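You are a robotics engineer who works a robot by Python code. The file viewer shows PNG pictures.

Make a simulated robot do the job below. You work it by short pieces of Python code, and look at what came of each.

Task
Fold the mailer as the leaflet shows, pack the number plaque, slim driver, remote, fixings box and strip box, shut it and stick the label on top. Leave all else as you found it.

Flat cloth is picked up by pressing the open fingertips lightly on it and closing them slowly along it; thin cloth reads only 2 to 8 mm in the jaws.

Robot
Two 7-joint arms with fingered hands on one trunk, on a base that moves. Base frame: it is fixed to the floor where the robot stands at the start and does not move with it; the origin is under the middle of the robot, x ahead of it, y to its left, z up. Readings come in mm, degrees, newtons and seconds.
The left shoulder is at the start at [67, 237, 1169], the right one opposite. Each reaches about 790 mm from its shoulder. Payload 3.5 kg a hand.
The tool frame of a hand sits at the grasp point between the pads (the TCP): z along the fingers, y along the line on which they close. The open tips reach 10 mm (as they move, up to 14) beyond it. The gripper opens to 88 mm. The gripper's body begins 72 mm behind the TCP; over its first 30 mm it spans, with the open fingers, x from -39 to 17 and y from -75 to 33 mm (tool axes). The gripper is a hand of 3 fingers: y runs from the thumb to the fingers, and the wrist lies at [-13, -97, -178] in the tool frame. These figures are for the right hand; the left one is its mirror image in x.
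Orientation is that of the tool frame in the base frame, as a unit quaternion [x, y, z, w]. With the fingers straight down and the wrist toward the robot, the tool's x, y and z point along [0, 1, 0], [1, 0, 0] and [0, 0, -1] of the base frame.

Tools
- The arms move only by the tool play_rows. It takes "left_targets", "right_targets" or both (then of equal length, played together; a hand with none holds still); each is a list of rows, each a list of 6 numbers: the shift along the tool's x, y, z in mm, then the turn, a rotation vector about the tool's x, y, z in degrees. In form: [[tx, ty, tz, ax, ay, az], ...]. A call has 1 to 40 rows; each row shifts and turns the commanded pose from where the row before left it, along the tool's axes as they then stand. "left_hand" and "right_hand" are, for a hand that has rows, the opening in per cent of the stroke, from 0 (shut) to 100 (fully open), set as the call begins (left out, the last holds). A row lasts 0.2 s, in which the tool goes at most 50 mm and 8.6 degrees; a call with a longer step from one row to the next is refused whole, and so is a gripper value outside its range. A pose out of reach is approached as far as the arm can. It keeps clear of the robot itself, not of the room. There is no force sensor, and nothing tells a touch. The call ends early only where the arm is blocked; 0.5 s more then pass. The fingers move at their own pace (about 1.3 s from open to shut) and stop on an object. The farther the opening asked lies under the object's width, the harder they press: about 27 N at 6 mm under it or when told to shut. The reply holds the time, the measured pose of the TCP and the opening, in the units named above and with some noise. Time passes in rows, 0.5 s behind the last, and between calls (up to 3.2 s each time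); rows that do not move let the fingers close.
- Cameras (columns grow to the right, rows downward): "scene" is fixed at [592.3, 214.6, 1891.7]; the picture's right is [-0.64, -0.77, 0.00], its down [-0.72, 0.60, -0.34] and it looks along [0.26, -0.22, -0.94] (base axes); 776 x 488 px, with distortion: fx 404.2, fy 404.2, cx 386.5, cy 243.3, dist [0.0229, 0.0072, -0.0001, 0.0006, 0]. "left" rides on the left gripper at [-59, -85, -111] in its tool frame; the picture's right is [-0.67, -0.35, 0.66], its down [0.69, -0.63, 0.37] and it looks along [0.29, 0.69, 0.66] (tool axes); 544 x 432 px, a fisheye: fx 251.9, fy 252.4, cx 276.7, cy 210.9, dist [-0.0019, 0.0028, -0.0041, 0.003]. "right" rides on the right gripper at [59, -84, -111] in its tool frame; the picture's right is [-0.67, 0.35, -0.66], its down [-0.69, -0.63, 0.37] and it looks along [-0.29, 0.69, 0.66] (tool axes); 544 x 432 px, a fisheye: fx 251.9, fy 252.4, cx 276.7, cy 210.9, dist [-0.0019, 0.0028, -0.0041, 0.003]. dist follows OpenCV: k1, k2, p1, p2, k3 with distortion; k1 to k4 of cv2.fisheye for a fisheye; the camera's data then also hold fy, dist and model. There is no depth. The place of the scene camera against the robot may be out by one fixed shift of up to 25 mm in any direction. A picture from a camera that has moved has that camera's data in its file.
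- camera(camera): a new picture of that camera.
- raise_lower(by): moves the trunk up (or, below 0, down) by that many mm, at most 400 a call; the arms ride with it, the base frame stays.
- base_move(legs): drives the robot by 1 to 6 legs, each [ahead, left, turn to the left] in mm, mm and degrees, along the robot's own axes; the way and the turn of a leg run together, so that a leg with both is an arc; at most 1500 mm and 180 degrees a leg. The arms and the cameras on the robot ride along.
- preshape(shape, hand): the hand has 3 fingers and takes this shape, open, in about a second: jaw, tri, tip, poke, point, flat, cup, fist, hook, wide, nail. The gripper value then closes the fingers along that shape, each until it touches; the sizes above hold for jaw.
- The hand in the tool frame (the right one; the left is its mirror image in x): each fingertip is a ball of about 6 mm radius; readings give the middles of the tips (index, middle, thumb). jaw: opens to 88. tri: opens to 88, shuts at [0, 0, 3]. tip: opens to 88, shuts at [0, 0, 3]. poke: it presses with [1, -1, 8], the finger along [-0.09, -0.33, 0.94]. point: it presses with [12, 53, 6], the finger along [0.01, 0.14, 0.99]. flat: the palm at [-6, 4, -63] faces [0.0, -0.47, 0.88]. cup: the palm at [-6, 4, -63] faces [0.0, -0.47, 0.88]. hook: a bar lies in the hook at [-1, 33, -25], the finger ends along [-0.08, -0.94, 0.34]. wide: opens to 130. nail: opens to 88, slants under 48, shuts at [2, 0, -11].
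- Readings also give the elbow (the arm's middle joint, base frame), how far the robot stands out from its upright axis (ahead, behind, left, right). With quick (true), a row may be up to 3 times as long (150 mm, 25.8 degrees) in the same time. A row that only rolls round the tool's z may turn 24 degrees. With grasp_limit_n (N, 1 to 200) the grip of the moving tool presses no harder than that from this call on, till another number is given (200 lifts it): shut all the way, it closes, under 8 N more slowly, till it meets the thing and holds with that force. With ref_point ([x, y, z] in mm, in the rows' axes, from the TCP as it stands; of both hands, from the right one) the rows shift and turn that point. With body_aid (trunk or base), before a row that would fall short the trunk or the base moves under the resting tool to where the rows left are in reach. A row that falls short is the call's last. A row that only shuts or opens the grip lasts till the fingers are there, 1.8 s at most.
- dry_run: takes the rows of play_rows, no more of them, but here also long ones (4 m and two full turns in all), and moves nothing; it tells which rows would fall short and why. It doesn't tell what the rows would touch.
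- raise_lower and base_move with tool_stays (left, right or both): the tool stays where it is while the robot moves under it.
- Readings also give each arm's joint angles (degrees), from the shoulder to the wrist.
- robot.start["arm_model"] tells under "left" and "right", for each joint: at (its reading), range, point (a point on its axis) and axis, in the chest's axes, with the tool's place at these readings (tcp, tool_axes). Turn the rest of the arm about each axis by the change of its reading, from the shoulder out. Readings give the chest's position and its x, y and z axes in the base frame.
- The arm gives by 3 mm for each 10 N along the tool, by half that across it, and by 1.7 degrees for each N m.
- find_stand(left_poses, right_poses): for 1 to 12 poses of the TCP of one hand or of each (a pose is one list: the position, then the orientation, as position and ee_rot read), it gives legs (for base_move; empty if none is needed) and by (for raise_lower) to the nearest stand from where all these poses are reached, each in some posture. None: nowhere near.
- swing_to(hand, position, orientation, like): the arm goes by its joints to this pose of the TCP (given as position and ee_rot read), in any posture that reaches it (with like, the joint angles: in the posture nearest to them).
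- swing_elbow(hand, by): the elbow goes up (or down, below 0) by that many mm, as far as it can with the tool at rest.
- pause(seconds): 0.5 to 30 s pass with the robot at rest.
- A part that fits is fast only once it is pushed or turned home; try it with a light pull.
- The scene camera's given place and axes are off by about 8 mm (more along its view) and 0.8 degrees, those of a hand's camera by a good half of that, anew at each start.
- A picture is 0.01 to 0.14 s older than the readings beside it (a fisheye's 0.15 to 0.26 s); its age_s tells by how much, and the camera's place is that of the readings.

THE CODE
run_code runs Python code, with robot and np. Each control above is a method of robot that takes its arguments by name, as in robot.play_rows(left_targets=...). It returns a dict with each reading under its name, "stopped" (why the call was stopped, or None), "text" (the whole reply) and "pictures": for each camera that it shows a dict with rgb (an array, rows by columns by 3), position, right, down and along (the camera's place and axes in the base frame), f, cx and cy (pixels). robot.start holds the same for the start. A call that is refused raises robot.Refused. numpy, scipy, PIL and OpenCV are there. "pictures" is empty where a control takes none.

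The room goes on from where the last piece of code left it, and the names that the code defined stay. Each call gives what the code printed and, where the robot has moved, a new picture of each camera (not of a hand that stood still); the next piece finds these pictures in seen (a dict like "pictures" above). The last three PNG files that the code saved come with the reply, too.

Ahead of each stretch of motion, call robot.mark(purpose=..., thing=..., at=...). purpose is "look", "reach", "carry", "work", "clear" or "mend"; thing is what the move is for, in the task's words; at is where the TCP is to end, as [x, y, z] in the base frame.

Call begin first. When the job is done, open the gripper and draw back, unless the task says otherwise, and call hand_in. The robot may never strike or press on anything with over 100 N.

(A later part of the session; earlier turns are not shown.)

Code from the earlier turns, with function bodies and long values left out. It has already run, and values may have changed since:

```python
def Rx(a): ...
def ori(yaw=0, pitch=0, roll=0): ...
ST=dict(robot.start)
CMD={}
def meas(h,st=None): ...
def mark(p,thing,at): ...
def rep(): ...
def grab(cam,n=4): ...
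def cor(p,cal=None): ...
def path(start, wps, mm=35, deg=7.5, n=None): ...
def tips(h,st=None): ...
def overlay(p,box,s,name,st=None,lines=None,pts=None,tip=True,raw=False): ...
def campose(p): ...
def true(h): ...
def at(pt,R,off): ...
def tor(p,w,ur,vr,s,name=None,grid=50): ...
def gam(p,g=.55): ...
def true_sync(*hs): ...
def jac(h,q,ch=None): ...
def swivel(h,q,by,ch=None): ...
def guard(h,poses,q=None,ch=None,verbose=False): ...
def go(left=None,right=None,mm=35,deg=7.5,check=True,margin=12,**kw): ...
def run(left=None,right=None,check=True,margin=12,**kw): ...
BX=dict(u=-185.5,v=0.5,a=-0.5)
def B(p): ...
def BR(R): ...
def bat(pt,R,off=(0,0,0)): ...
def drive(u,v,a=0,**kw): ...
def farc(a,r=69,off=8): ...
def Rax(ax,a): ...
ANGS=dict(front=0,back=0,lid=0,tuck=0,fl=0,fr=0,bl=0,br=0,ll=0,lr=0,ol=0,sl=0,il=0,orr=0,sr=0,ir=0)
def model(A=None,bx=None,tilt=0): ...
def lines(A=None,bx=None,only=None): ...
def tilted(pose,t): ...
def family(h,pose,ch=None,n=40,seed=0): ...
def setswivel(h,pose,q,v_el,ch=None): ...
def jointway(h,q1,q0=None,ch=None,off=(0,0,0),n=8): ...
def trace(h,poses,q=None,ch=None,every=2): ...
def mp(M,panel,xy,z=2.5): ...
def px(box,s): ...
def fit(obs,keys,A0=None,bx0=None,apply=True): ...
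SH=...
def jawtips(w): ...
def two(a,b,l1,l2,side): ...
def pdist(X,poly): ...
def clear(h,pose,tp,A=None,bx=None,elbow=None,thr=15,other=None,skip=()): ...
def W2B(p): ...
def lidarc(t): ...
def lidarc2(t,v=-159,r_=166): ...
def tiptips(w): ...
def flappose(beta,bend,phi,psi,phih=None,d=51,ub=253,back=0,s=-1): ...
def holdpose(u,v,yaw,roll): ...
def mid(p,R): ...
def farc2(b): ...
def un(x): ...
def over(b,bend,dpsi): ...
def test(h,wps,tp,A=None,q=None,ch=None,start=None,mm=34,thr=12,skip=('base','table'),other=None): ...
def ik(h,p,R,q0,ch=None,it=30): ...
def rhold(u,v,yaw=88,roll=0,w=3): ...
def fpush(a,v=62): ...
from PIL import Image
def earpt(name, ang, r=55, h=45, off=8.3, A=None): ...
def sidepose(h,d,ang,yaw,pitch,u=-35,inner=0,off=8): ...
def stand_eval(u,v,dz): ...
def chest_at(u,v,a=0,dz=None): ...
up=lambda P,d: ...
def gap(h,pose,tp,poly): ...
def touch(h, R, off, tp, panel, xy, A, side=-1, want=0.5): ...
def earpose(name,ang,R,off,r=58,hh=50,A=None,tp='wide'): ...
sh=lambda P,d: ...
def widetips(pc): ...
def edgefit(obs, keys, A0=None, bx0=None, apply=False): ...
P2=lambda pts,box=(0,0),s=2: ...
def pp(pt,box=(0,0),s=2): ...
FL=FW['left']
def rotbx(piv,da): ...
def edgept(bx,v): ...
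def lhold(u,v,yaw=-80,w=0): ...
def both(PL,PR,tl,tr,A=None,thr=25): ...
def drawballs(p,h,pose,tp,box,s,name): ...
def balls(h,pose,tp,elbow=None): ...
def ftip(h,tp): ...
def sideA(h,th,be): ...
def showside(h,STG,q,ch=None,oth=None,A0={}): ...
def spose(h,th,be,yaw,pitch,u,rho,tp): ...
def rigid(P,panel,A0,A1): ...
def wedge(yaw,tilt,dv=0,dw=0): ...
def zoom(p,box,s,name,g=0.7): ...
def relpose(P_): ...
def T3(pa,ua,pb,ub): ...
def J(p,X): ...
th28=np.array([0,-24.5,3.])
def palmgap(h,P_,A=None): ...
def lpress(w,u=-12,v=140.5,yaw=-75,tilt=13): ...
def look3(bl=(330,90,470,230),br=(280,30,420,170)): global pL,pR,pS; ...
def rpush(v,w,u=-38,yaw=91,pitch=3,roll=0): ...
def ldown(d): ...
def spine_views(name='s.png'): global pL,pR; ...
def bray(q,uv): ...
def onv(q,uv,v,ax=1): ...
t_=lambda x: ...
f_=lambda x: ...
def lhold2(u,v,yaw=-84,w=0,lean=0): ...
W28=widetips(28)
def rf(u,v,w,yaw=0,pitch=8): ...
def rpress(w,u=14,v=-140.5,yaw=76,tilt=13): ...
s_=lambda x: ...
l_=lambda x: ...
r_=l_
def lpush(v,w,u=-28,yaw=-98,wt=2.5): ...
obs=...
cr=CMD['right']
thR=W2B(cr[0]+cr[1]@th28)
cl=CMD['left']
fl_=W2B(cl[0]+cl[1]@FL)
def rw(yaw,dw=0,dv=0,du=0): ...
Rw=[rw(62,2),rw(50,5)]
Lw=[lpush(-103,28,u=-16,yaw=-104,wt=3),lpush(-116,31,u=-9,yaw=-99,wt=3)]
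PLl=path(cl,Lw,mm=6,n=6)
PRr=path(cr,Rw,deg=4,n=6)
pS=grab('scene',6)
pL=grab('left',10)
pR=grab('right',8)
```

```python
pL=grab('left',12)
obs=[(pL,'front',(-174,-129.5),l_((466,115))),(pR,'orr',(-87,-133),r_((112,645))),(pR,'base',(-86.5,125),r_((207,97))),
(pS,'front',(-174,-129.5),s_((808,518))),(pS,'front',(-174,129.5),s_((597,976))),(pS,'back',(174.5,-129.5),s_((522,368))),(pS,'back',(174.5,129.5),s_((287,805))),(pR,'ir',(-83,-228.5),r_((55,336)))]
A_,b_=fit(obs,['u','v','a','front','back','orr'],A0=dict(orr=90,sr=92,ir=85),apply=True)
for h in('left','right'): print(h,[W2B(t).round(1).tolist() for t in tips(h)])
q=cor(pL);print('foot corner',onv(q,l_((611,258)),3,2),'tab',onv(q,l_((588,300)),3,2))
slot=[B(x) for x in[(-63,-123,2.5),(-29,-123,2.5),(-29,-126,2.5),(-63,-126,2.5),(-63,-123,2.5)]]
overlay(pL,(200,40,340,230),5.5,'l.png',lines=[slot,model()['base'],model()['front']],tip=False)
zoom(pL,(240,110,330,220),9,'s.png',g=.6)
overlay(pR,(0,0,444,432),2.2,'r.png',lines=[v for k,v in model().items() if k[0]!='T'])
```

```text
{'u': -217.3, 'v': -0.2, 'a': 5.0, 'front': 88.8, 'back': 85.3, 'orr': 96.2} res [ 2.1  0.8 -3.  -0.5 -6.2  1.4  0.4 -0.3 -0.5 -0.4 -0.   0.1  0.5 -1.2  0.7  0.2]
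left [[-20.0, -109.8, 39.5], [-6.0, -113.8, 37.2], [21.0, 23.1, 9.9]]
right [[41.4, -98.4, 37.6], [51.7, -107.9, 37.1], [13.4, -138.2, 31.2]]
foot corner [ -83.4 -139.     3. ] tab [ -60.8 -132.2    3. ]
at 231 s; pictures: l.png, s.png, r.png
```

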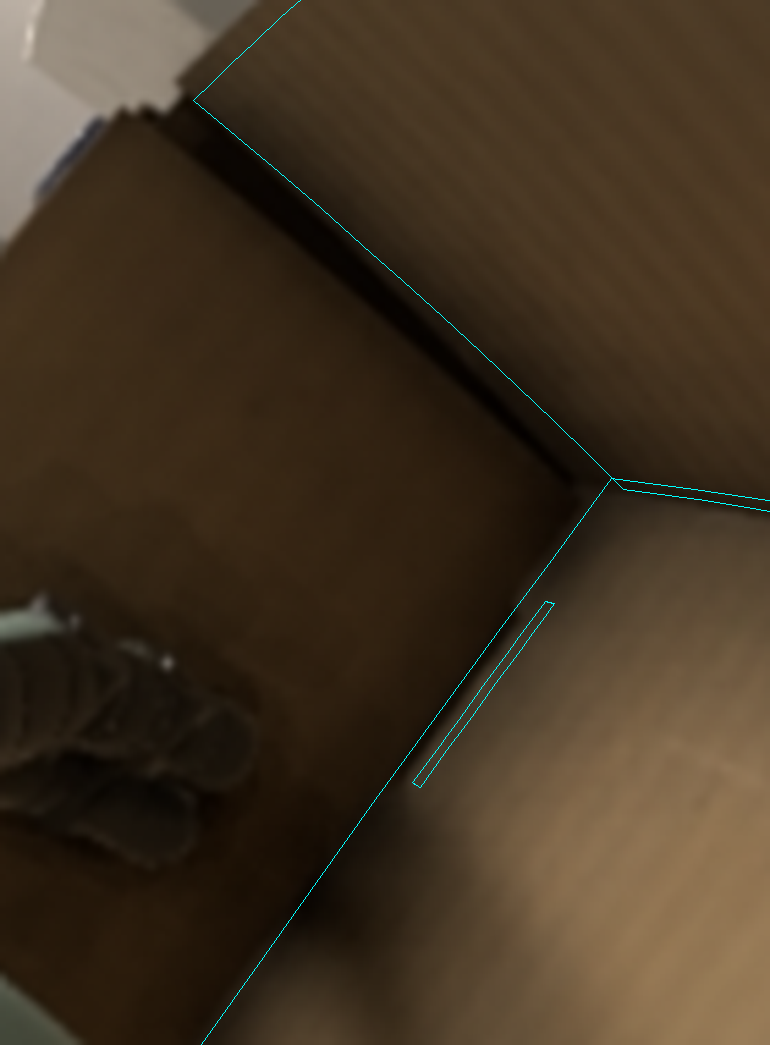

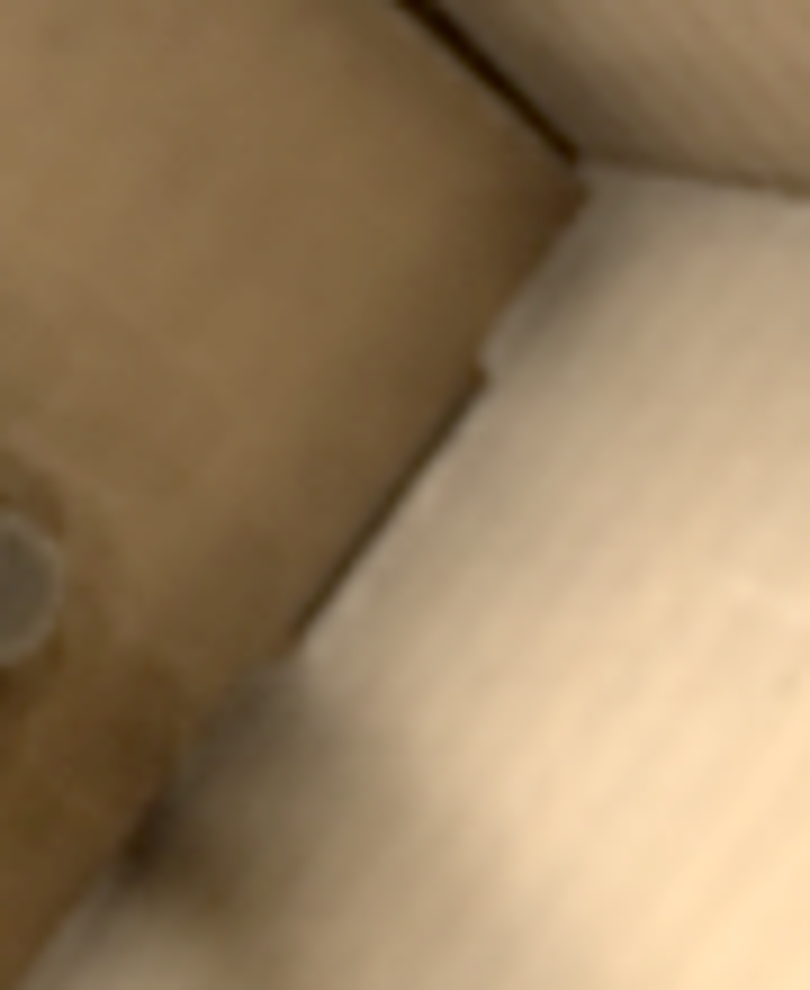

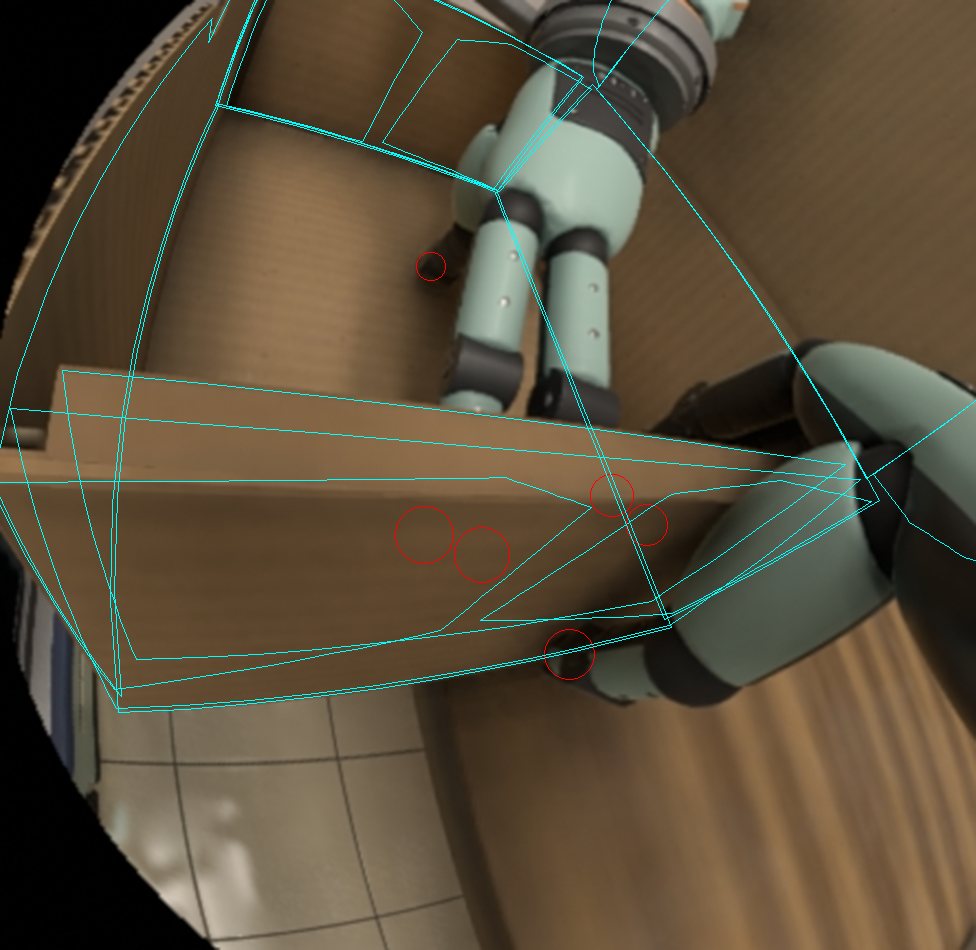

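```python
BX.update(u=-217,v=-1.5,a=5);ANGS.update(orr=90,sr=92,ir=83)
cl=CMD['left'];print(W2B(cl[0]+cl[1]@FL),W2B(CMD['right'][0]+CMD['right'][1]@th28))
def lp2(v,w,u,yaw,pitch): return bat([u,v,w],ori(yaw,pitch),FL)
Lw=[lp2(-115,22,-2,-100,6),lp2(-118,17,8,-97,2.5),lp2(-121,19,9,-97,2.5)]
PLl=path(cl,Lw,mm=5,deg=3)
both(PLl,[CMD['right']],'wide',W28);print(clear('left',Lw[-1],'wide',thr=10))
run(left=PLl)
pS=grab('scene',6);pL=grab('left',12);pR=grab('right',8)
zoom(pL,(230,90,330,220),8,'l.png',g=.6)
Image.fromarray(pR['rgb']).resize((1088,864),Image.LANCZOS).save('r.png');zoom(pS,(260,210,490,440),4.5,'s.png')
for h in('left','right'): print(h,[W2B(t).round(1).tolist() for t in tips(h)])
```

```text
[ -13.8622202 -113.4583442   31.       ] [   6.05130834 -127.22111123   31.        ]
hands (-1, 4, 'index', 'thumb')
{'index/base': 10, 'middle/base': 8, 'thumb/base': 4, 'wrist/lid': -15, 'flange/lid': 1, 'index/fr': -1, 'index/br': -4, 'middle/br': -7, 'index/orr': 4, 'middle/orr': 3, 'index/ir': -7, 'middle/ir': -7, 'thumb/table': 7}
left clear {'block': 617, 'wall': 157, 'table': 255, 'lim': 26} e 0.000 end q [ 43.   3. -36.  49.  84. -71. -50.] elbow [-413.  202.  257.] wrist [-181.   53.  178.]
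dry 5 rows ok
t 232.9 stopped None base [-656.2  -11.    -0.4] chest z 1255.1
left [-192.5  -52.2   13.2]  err [ 4.9 -0.9  8.6] rot [-1.  -0.   0.5] w 128.7 wide elbow [-414.  210.  255.] q [ 42.   4. -35.  51.  85. -72. -49.]
    tips [[-1.6, 61.4, -7.0], [21.3, 81.1, -19.3], [0.8, -71.1, -12.7]] -> [[-195.7, -113.0, 23.9], [-173.3, -132.5, 37.4], [-189.9, 19.5, 21.5]]
right [-183.1 -113.2   34.9]  err [ 1.1 -3.4 -2.7] rot [-0.2  0.3  0.2] w 38.7 wide elbow [-473. -382.  255.] q [ 29.  33. -42.  83.  77. -48.  -9.]
    tips [[4.6, 23.8, 3.5], [-9.4, 24.4, 2.4], [16.0, -25.9, 1.3]] -> [[-171.4, -91.7, 35.3], [-160.3, -100.3, 34.8], [-212.0, -122.5, 31.9]]
left [[11.5, -112.9, 23.9], [32.1, -134.3, 37.4], [28.8, 18.6, 21.5]]
right [[37.6, -93.8, 35.3], [47.9, -103.3, 34.8], [-5.5, -120.9, 31.9]]
at 233 s; pictures: scene, right, left, l.png, r.png, s.png
```

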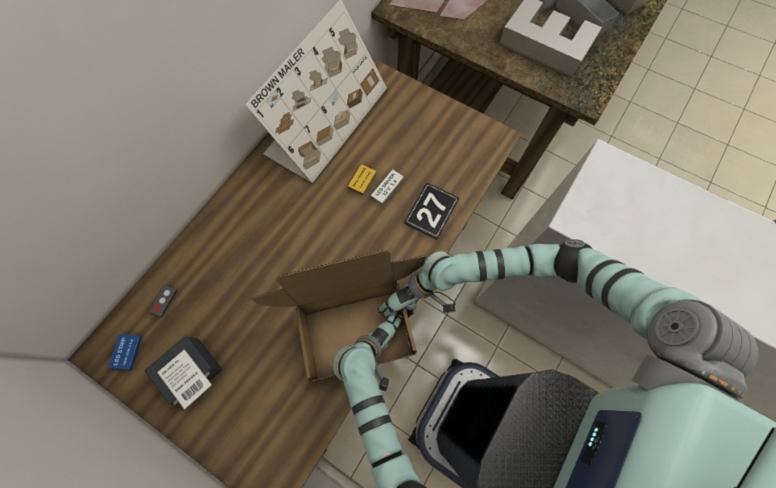

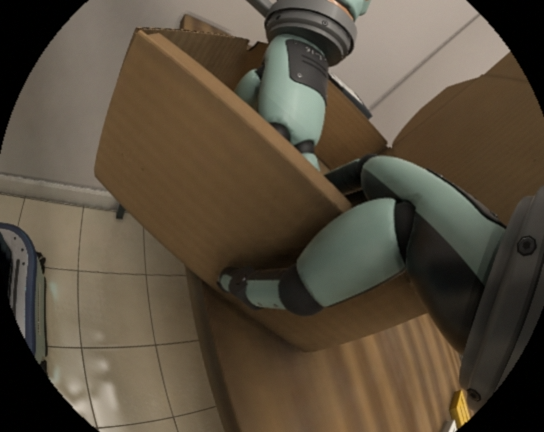

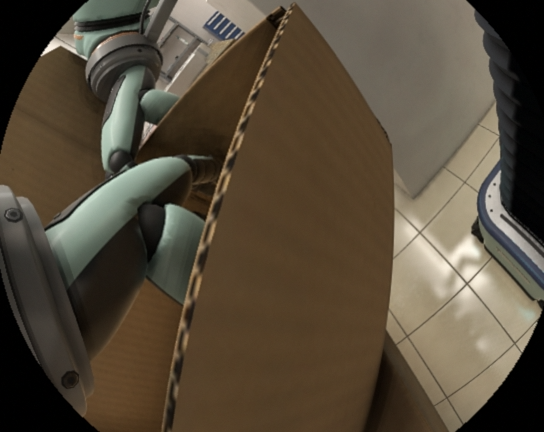

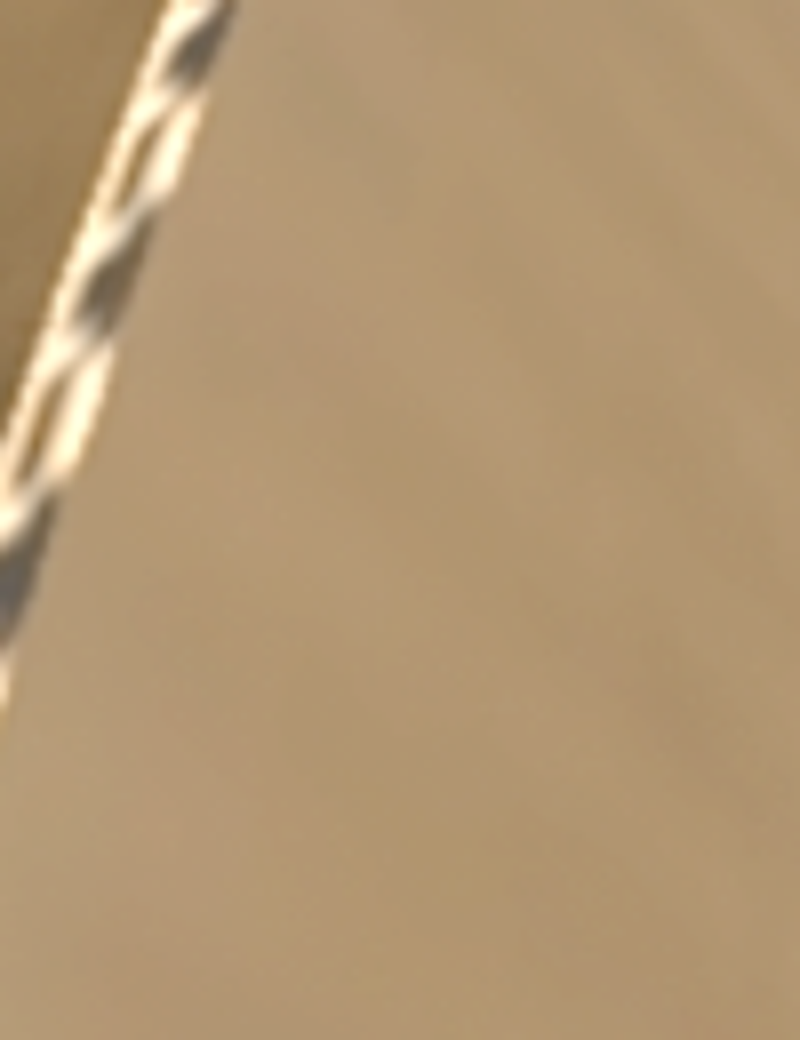

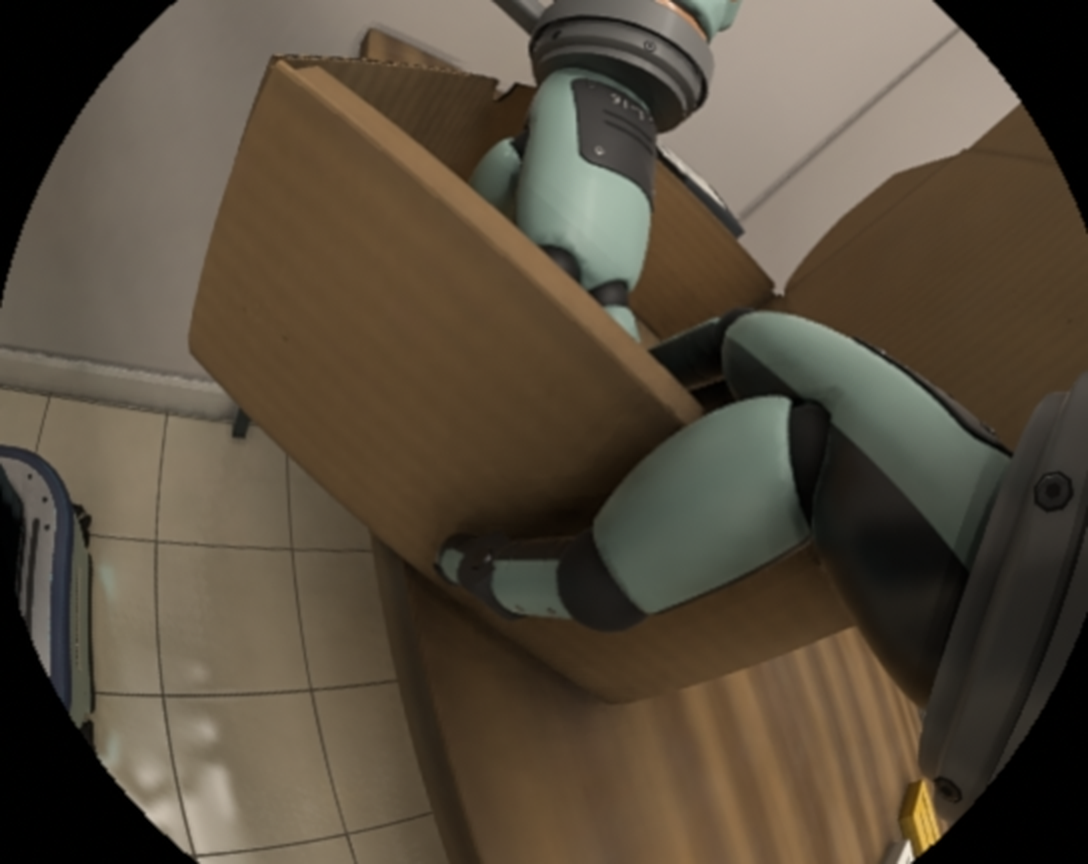

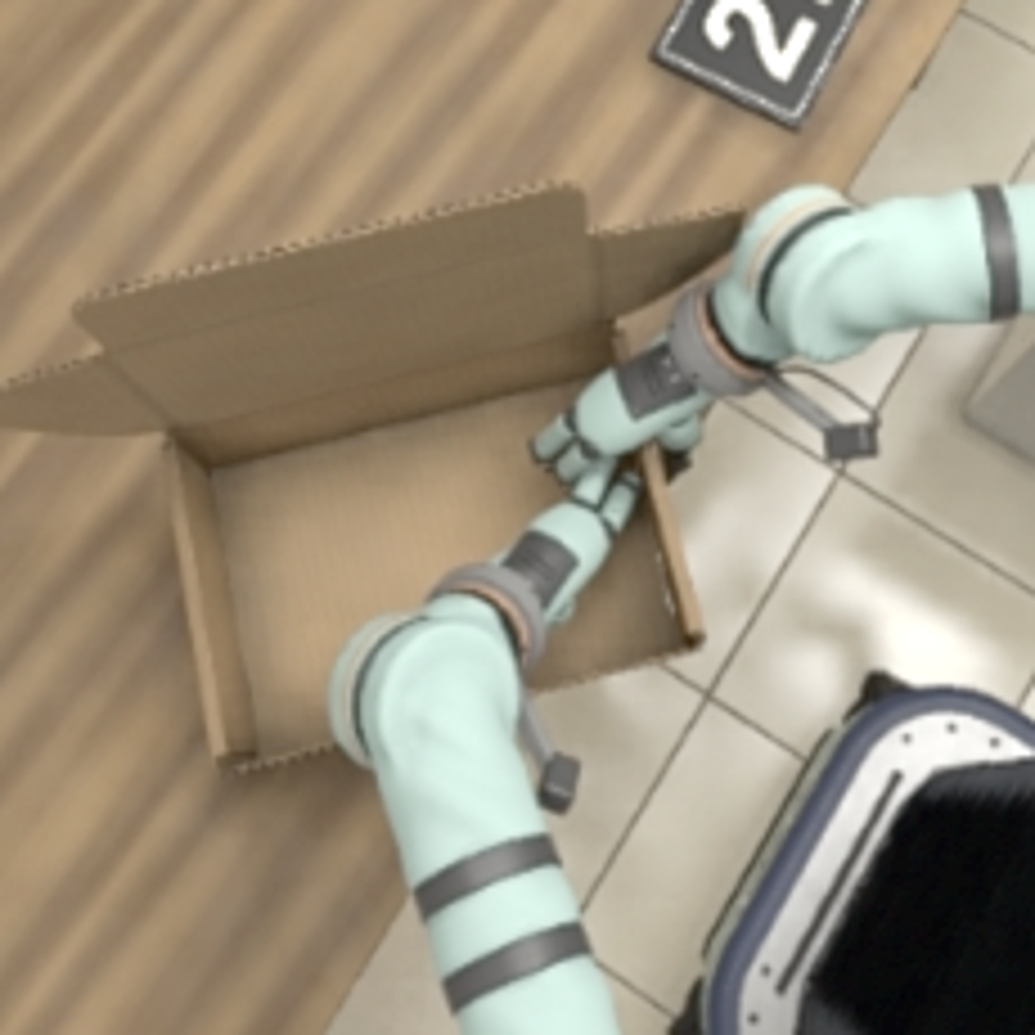

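```python
obs=[(pS,'front',(-174,-129.5),s_((703,643))),(pS,'front',(-174,129.5),s_((225,774))),(pS,'back',(174.5,-129.5),s_((612,320))),(pS,'back',(174.5,129.5),s_((165,432))),(pS,'base',(86.5,124),s_((210,470))),(pS,'lid',(343.5,122),s_((106,348))),(pS,'lid',(343.5,-122),s_((590,236))),
(pR,'orr',(-87,-133),r_((190,348))),(pR,'orr',(87,-133),r_((610,704))),(pR,'orr',(-87,-221),r_((278,62))),(pL,'front',(-174,-129.5),l_((587,6))),(pL,'front',(-86.5,-129.5),l_((783,285)))]
A_,b_=fit(obs,['u','v','a','front','back','lid','orr','t'],A0=dict(orr=90,sr=90,ir=90),bx0=dict(u=-113,v=-22,a=-43),apply=True)
for h in('left','right'): print(h,[W2B(t).round(1).tolist() for t in tips(h)],'cmd tips',[W2B(CMD[h][0]+CMD[h][1]@(np.array(t)*[-1 if h=='left' else 1,1,1])).round(1).tolist() for t in (SH['wide'] if h=='left' else W28)])
tpL=[np.array(t)*np.array([-1,1,1]) for t in ST['left_fingertips']];tpR=[np.array(t) for t in ST['right_fingertips']]
print(clear('left',meas('left'),tpL,thr=8,other=balls('right',meas('right'),tpR)));print(clear('right',meas('right'),tpR,thr=8))
Image.fromarray(pL['rgb']).resize((1088,864),Image.LANCZOS).save('l.png')
zoom(pS,(360,280,430,360),12,'s.png');overlay(pR,(60,0,504,432),2.2,'r.png',lines=[v for k,v in model().items() if k[0]!='T'])
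```

```text
{'u': -124.7, 'v': -15.8, 'a': -43.3, 'front': 83.2, 'back': 85.2, 'lid': 6.3, 'orr': 85.9, 't': -3.9} res [-0.9  0.7  0.7 -0.2 -0.4 -0.4  1.3  0.3  2.   0.6 -2.6  2.6 -1.6 -0.7 -0.6  0.7 -8.2  2.5  0.   7.4  0.1  0.3  1.6  6. ]
left [[14.9, -119.5, 23.9], [44.6, -118.3, 37.4], [-71.7, -19.0, 21.5]] cmd tips [[14.0, -131.3, 19.9], [24.7, -122.0, 18.1], [-75.3, -22.5, 13.8]]
right [[18.1, -87.3, 35.3], [32.0, -85.9, 34.8], [9.6, -137.5, 31.9]] cmd tips [[14.7, -85.3, 38.7], [28.6, -84.4, 37.0], [22.1, -133.0, 31.5]]
{'thumb/front': 8, 'index/fr': 2, 'index/br': -6, 'middle/br': -3, 'index/orr': 6, 'middle/orr': 7, 'index/ir': 0, 'middle/ir': 2, 'index/other': 6, 'middle/other': -2}
{'palm/br': 7, 'thumbbase/br': 5, 'wrist/lr': -10, 'flange/lr': -6, 'thumb/orr': -7, 'thumbbase/orr': -11, 'thumb/ir': -2, 'thumbbase/ir': -6}
at 233 s; pictures: l.png, s.png, r.png
```

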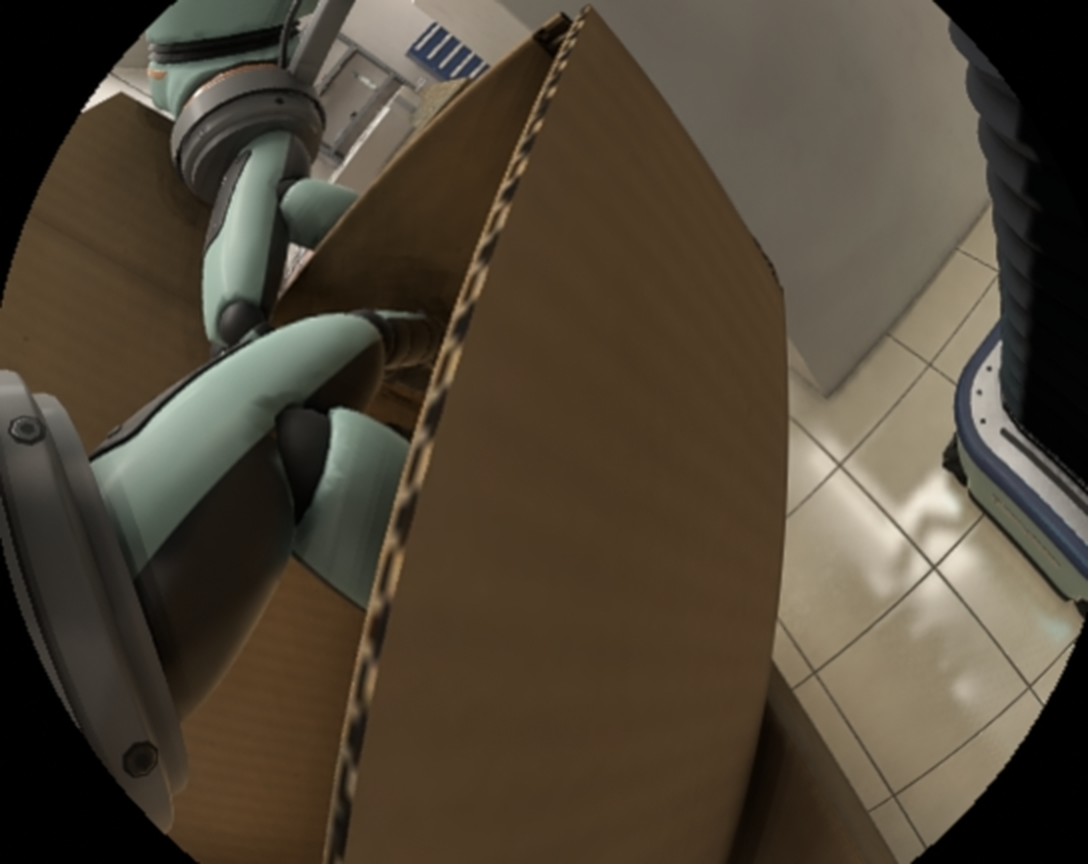

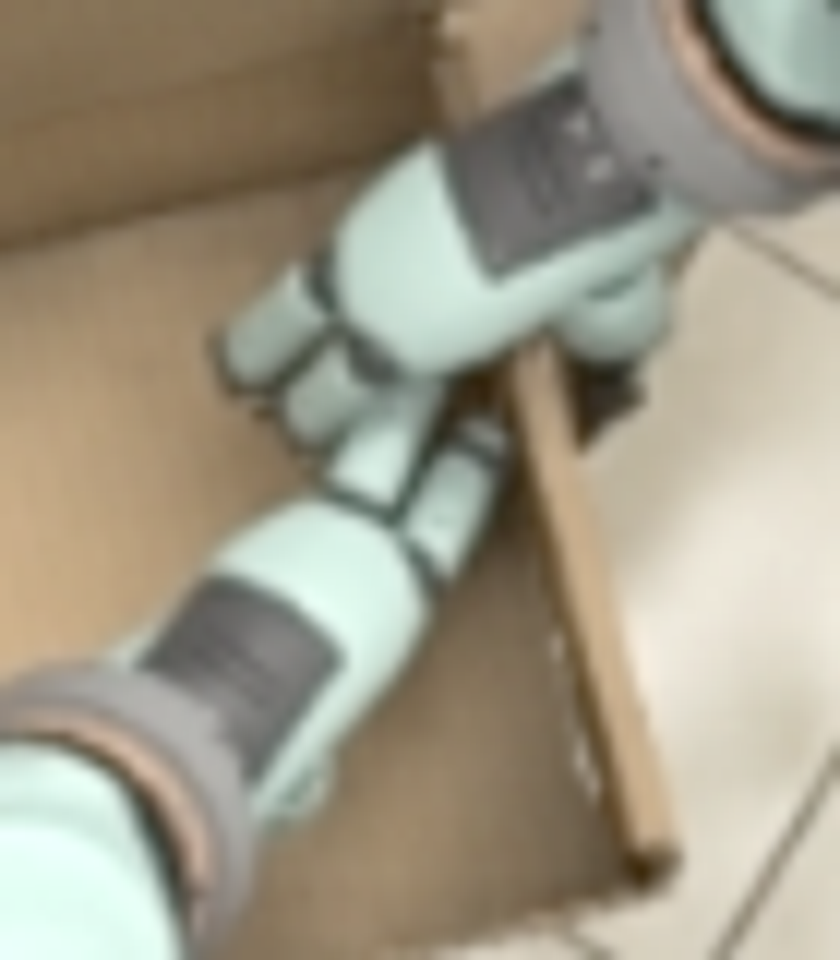

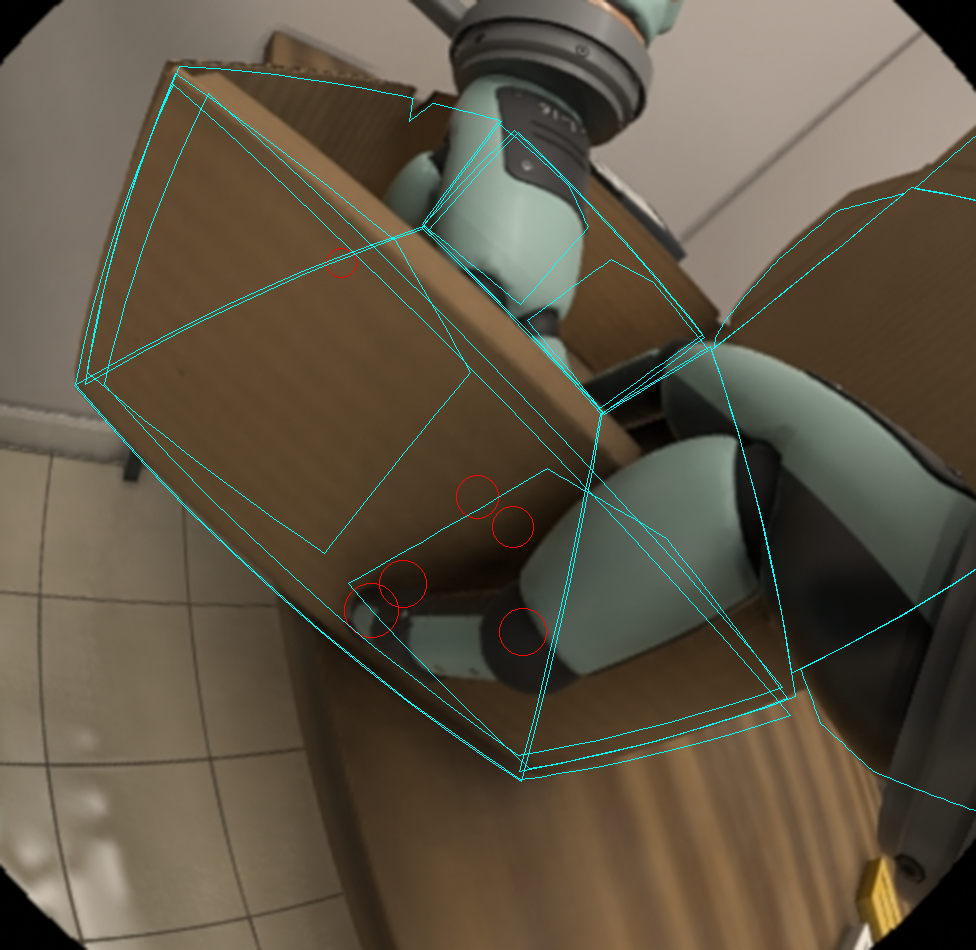

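```python
BX.update(t=0,u=-122,v=-17);ANGS.update(orr=90,front=85,back=85)
cl=CMD['left'];print(W2B(cl[0]+cl[1]@FL))
Lw=[lp2(-114,21,10,-55,2.5),lp2(-100,27,-12,-66,2.5),lp2(-92,42,-24,-72,2.5)]
OR=balls('right',meas('right'),tpR)
for p_ in path(cl,Lw,mm=8): print(clear('left',p_,'wide',thr=8,other=OR,skip=('fr','br','table')))
mark('mend','left hand eased off the right side wall',Lw[-1][0])
go(left=Lw,mm=12,deg=5)
pS=grab('scene',6);pL=grab('left',12);pR=grab('right',8)
Image.fromarray(pL['rgb']).resize((1088,864),Image.LANCZOS).save('l.png')
Image.fromarray(pR['rgb']).resize((1088,864),Image.LANCZOS).save('r.png');zoom(pS,(240,210,470,440),4.5,'s.png')
for h in('left','right'): print(h,[W2B(t).round(1).tolist() for t in tips(h)])
```

```text
[  16.53721313 -127.64856937   19.        ]
{'thumb/base': 5, 'thumb/front': 3, 'index/orr': -2, 'middle/orr': 7, 'index/ir': -7, 'middle/ir': 1, 'index/other': 1, 'middle/other': 5}
{'thumb/base': 5, 'thumb/front': 6, 'index/orr': 4, 'index/ir': -1, 'middle/ir': 7, 'index/other': 7, 'middle/other': 3}
{'thumb/base': 7, 'thumb/front': 7, 'index/ir': 4, 'middle/other': 4}
{'thumb/front': 7, 'middle/other': 5}
{'thumb/front': 8, 'middle/other': 7}
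{}
{}
{}
left clear {'block': 604, 'wall': 167, 'table': 258, 'lim': 21} e 0.000 end q [ 57.   1. -30.  23. 100. -92. -76.] elbow [-366.  176.  316.] wrist [-119.   86.  201.]
dry 6 rows ok
t 234.7 stopped None base [-656.2  -11.    -0.4] chest z 1253.8
left [-171.4   -4.4   35.9]  err [ 3.5 -1.1  8.3] rot [-0.8 -0.1  0.7] w 130.3 wide elbow [-370.  187.  305.] q [ 55.   3. -30.  31. 100. -93. -72.]
    tips [[-5.7, 71.0, -13.6], [9.9, 71.3, -10.9], [0.8, -71.1, -12.7]] -> [[-205.9, -65.7, 53.4], [-191.8, -72.6, 50.8], [-140.9, 60.5, 44.6]]
right [-182.4 -110.    37.3]  err [ 1.8 -0.1 -0.3] rot [ 0.   0.1 -0.2] w 34.2 wide elbow [-473. -381.  255.] q [ 29.  33. -42.  83.  76. -48.  -8.]
    tips [[4.5, 23.6, 3.9], [-9.4, 24.4, 2.4], [-0.2, -23.4, 2.2]] -> [[-170.6, -88.7, 37.4], [-159.4, -97.2, 37.3], [-197.3, -127.2, 31.7]]
left [[-27.6, -93.0, 53.4], [-12.7, -88.4, 50.8], [-66.9, 43.5, 44.6]]
right [[13.8, -85.5, 37.4], [27.7, -84.0, 37.3], [20.8, -131.9, 31.7]]
at 235 s; pictures: scene, right, left, l.png, r.png, s.png
```

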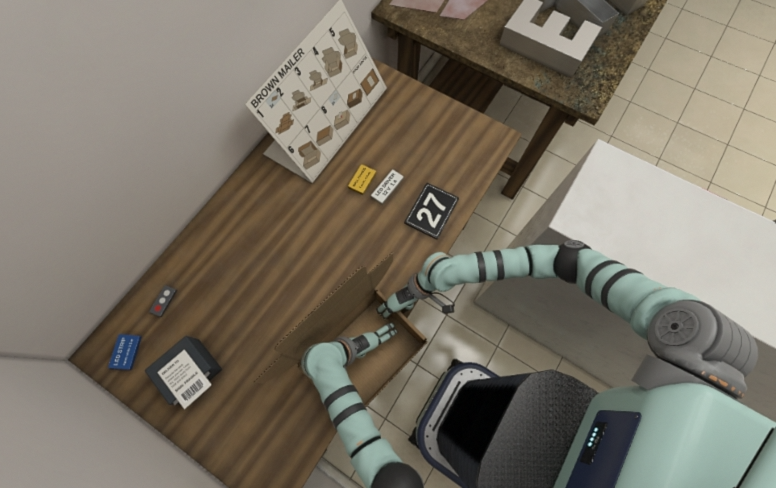

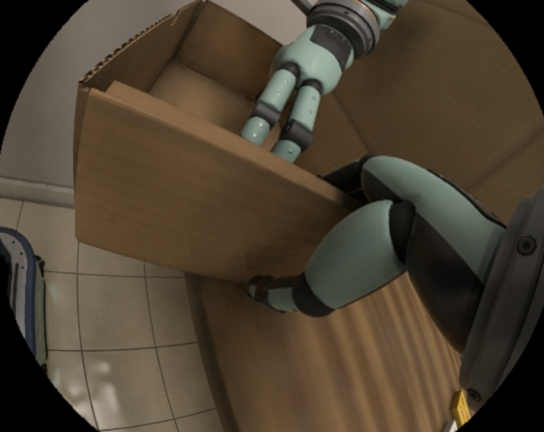

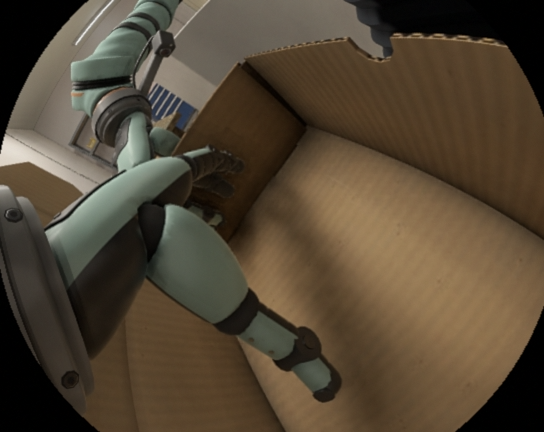

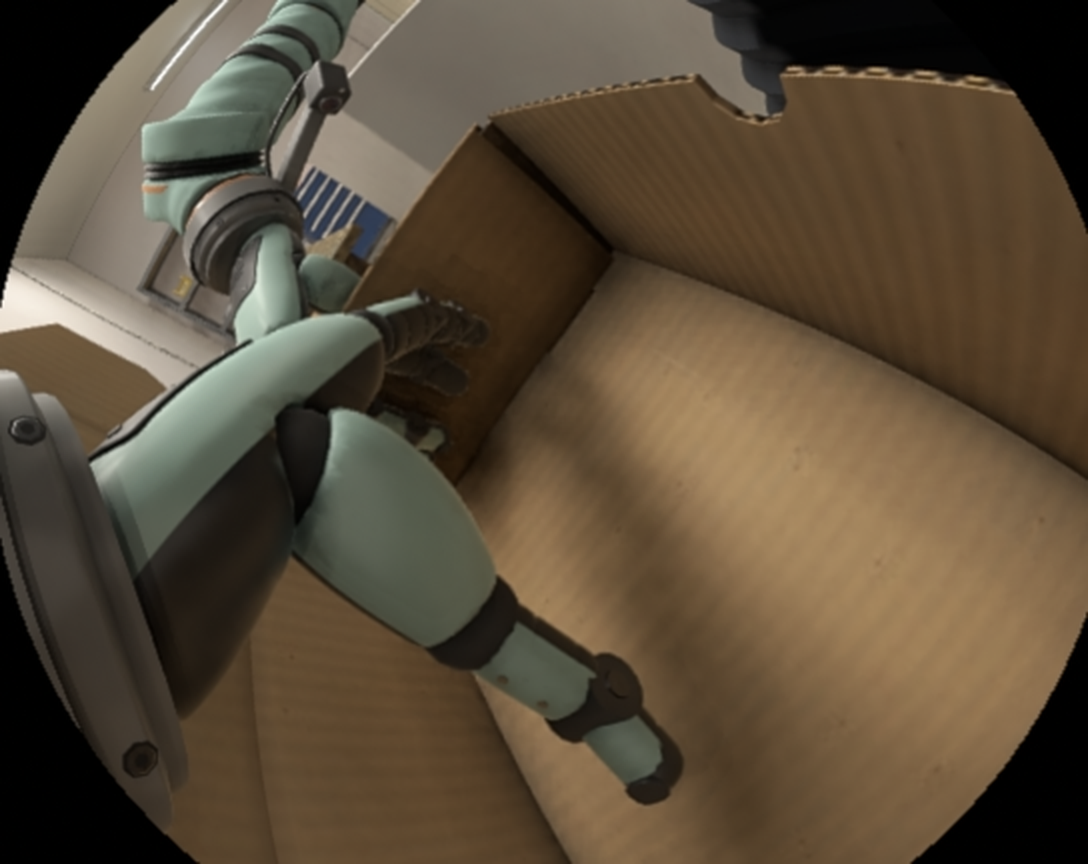

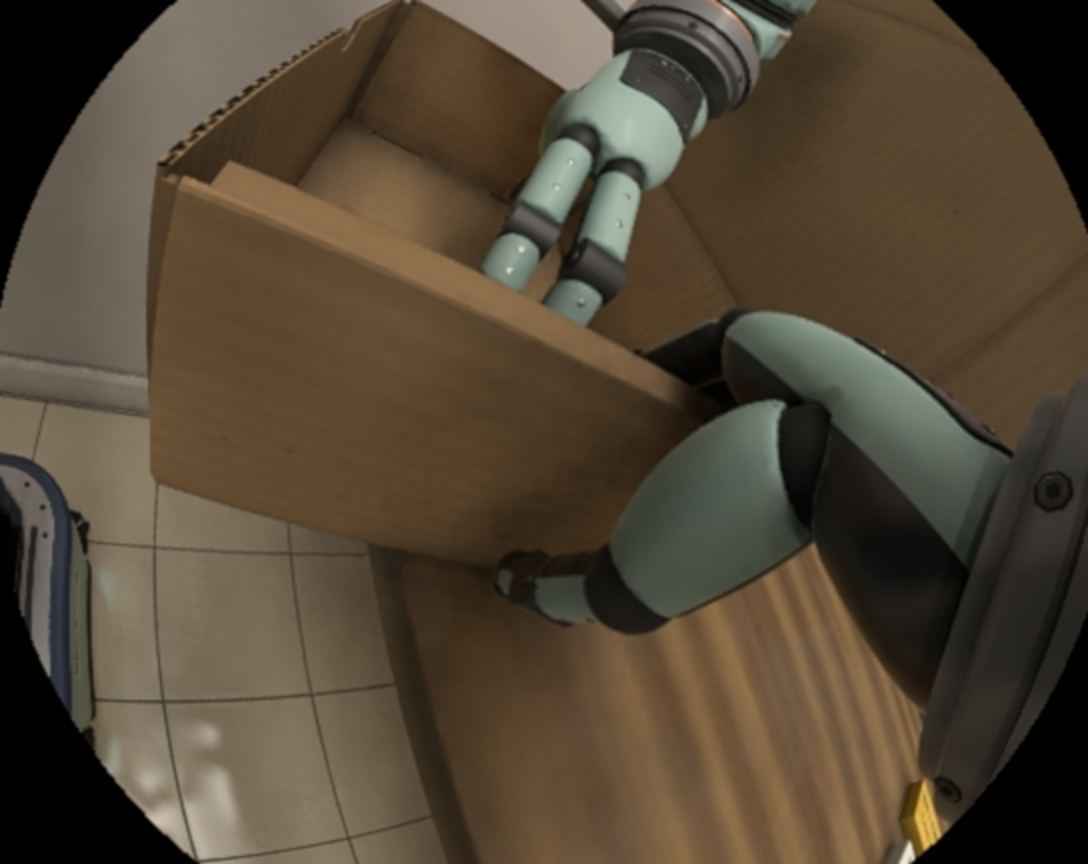

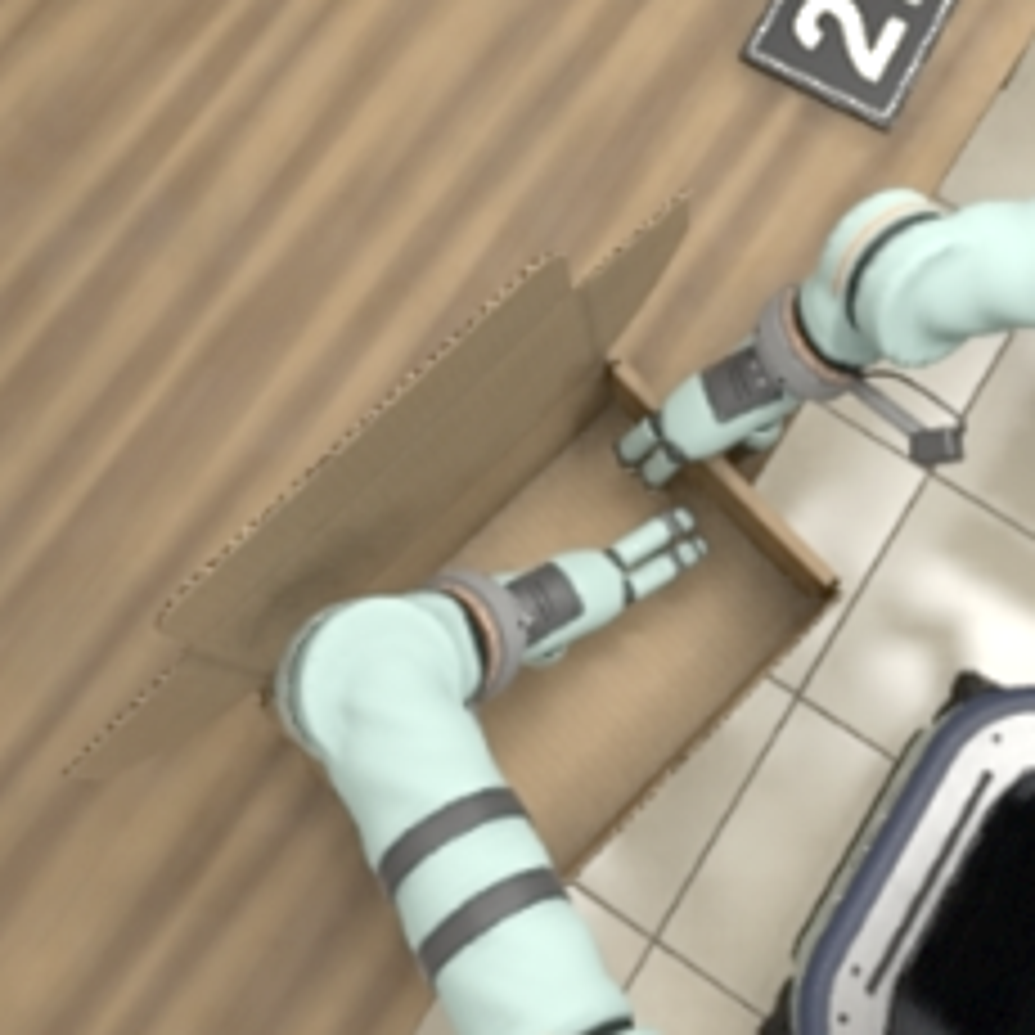

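```python
true_sync('left');rep()
s_=lambda x:pp(x,(240,210),4.5)
obs=[(pS,'front',(-174,-129.5),s_((838,590))),(pS,'back',(174.5,-129.5),s_((609,360))),(pS,'lid',(343.5,122),s_((187,650))),(pS,'lid',(343.5,-122),s_((577,288))),
(pR,'orr',(-87,-133),r_((152,478))),(pR,'orr',(-87,-221),r_((181,178))),(pR,'front',(-174,-129.5),r_((160,165))),(pR,'front',(-174,129.5),r_((403,1))),(pR,'base',(-86.5,126),r_((348,117))),(pL,'front',(-174,-129.5),l_((490,117))),(pL,'front',(-174,-11),l_((697,77))),(pL,'front',(-174,11),l_((786,72)))]
A_,b_=fit(obs,['u','v','a','front','back','lid','orr'],A0=dict(orr=90,sr=90,ir=90),bx0=dict(u=-180,v=0,a=-15),apply=True)
for h in('left','right'): print(h,[W2B(t).round(1).tolist() for t in tips(h)])
q=cor(pL);print('foot corner',onv(q,l_((612,256)),3.75,2),'tab',onv(q,l_((594,290)),2.5,2),onv(q,l_((550,350)),2.5,2))
slot=[B(x) for x in[(-63,-123,2.5),(-29,-123,2.5),(-29,-126,2.5),(-63,-126,2.5),(-63,-123,2.5)]]
overlay(pL,(200,40,340,230),5.5,'l.png',lines=[slot,model()['base'],model()['front']],tip=False)
zoom(pL,(240,110,330,220),9,'s.png',g=.6)
zoom(pR,(60,50,170,130),9,'r.png',g=.8)
```

```text
t 234.7 stopped None base [-656.2  -11.    -0.4] chest z 1253.8
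left [-171.4   -4.4   35.9]  err [0.3 0.6 0.9] rot [0. 0. 0.] w 130.3 wide elbow [-370.  187.  305.] q [ 55.   3. -30.  31. 100. -93. -72.]
    tips [[-5.7, 71.0, -13.6], [9.9, 71.3, -10.9], [0.8, -71.1, -12.7]] -> [[-205.9, -65.7, 53.4], [-191.8, -72.6, 50.8], [-140.9, 60.5, 44.6]]
right [-182.4 -110.    37.3]  err [ 1.8 -0.1 -0.3] rot [ 0.   0.1 -0.2] w 34.2 wide elbow [-473. -381.  255.] q [ 29.  33. -42.  83.  76. -48.  -8.]
    tips [[4.5, 23.6, 3.9], [-9.4, 24.4, 2.4], [-0.2, -23.4, 2.2]] -> [[-170.6, -88.7, 37.4], [-159.4, -97.2, 37.3], [-197.3, -127.2, 31.7]]
{'u': -169.8, 'v': 21.0, 'a': -12.9, 'front': 86.0, 'back': 86.5, 'lid': 1.5, 'orr': 90.4} res [ 1.3  0.6  0.3 -0.3  0.   0.2  0.6 -1.6 -1.1  0.9  0.2  0.2  0.2  0.6 -0.2 -1.8 -4.4  0.9  0.9 -0.6  1.2  1.8  0.7  2.1]
left [[-15.9, -92.6, 53.4], [-0.7, -96.2, 50.8], [19.3, 45.0, 44.6]]
right [[23.6, -107.1, 37.4], [36.4, -112.9, 37.3], [6.1, -150.6, 31.7]]
foot corner [ -80.7 -129.8    3.8] tab [ -62.3 -126.8    2.5] [ -27.8 -127.     2.5]
at 235 s; pictures: l.png, s.png, r.png
```

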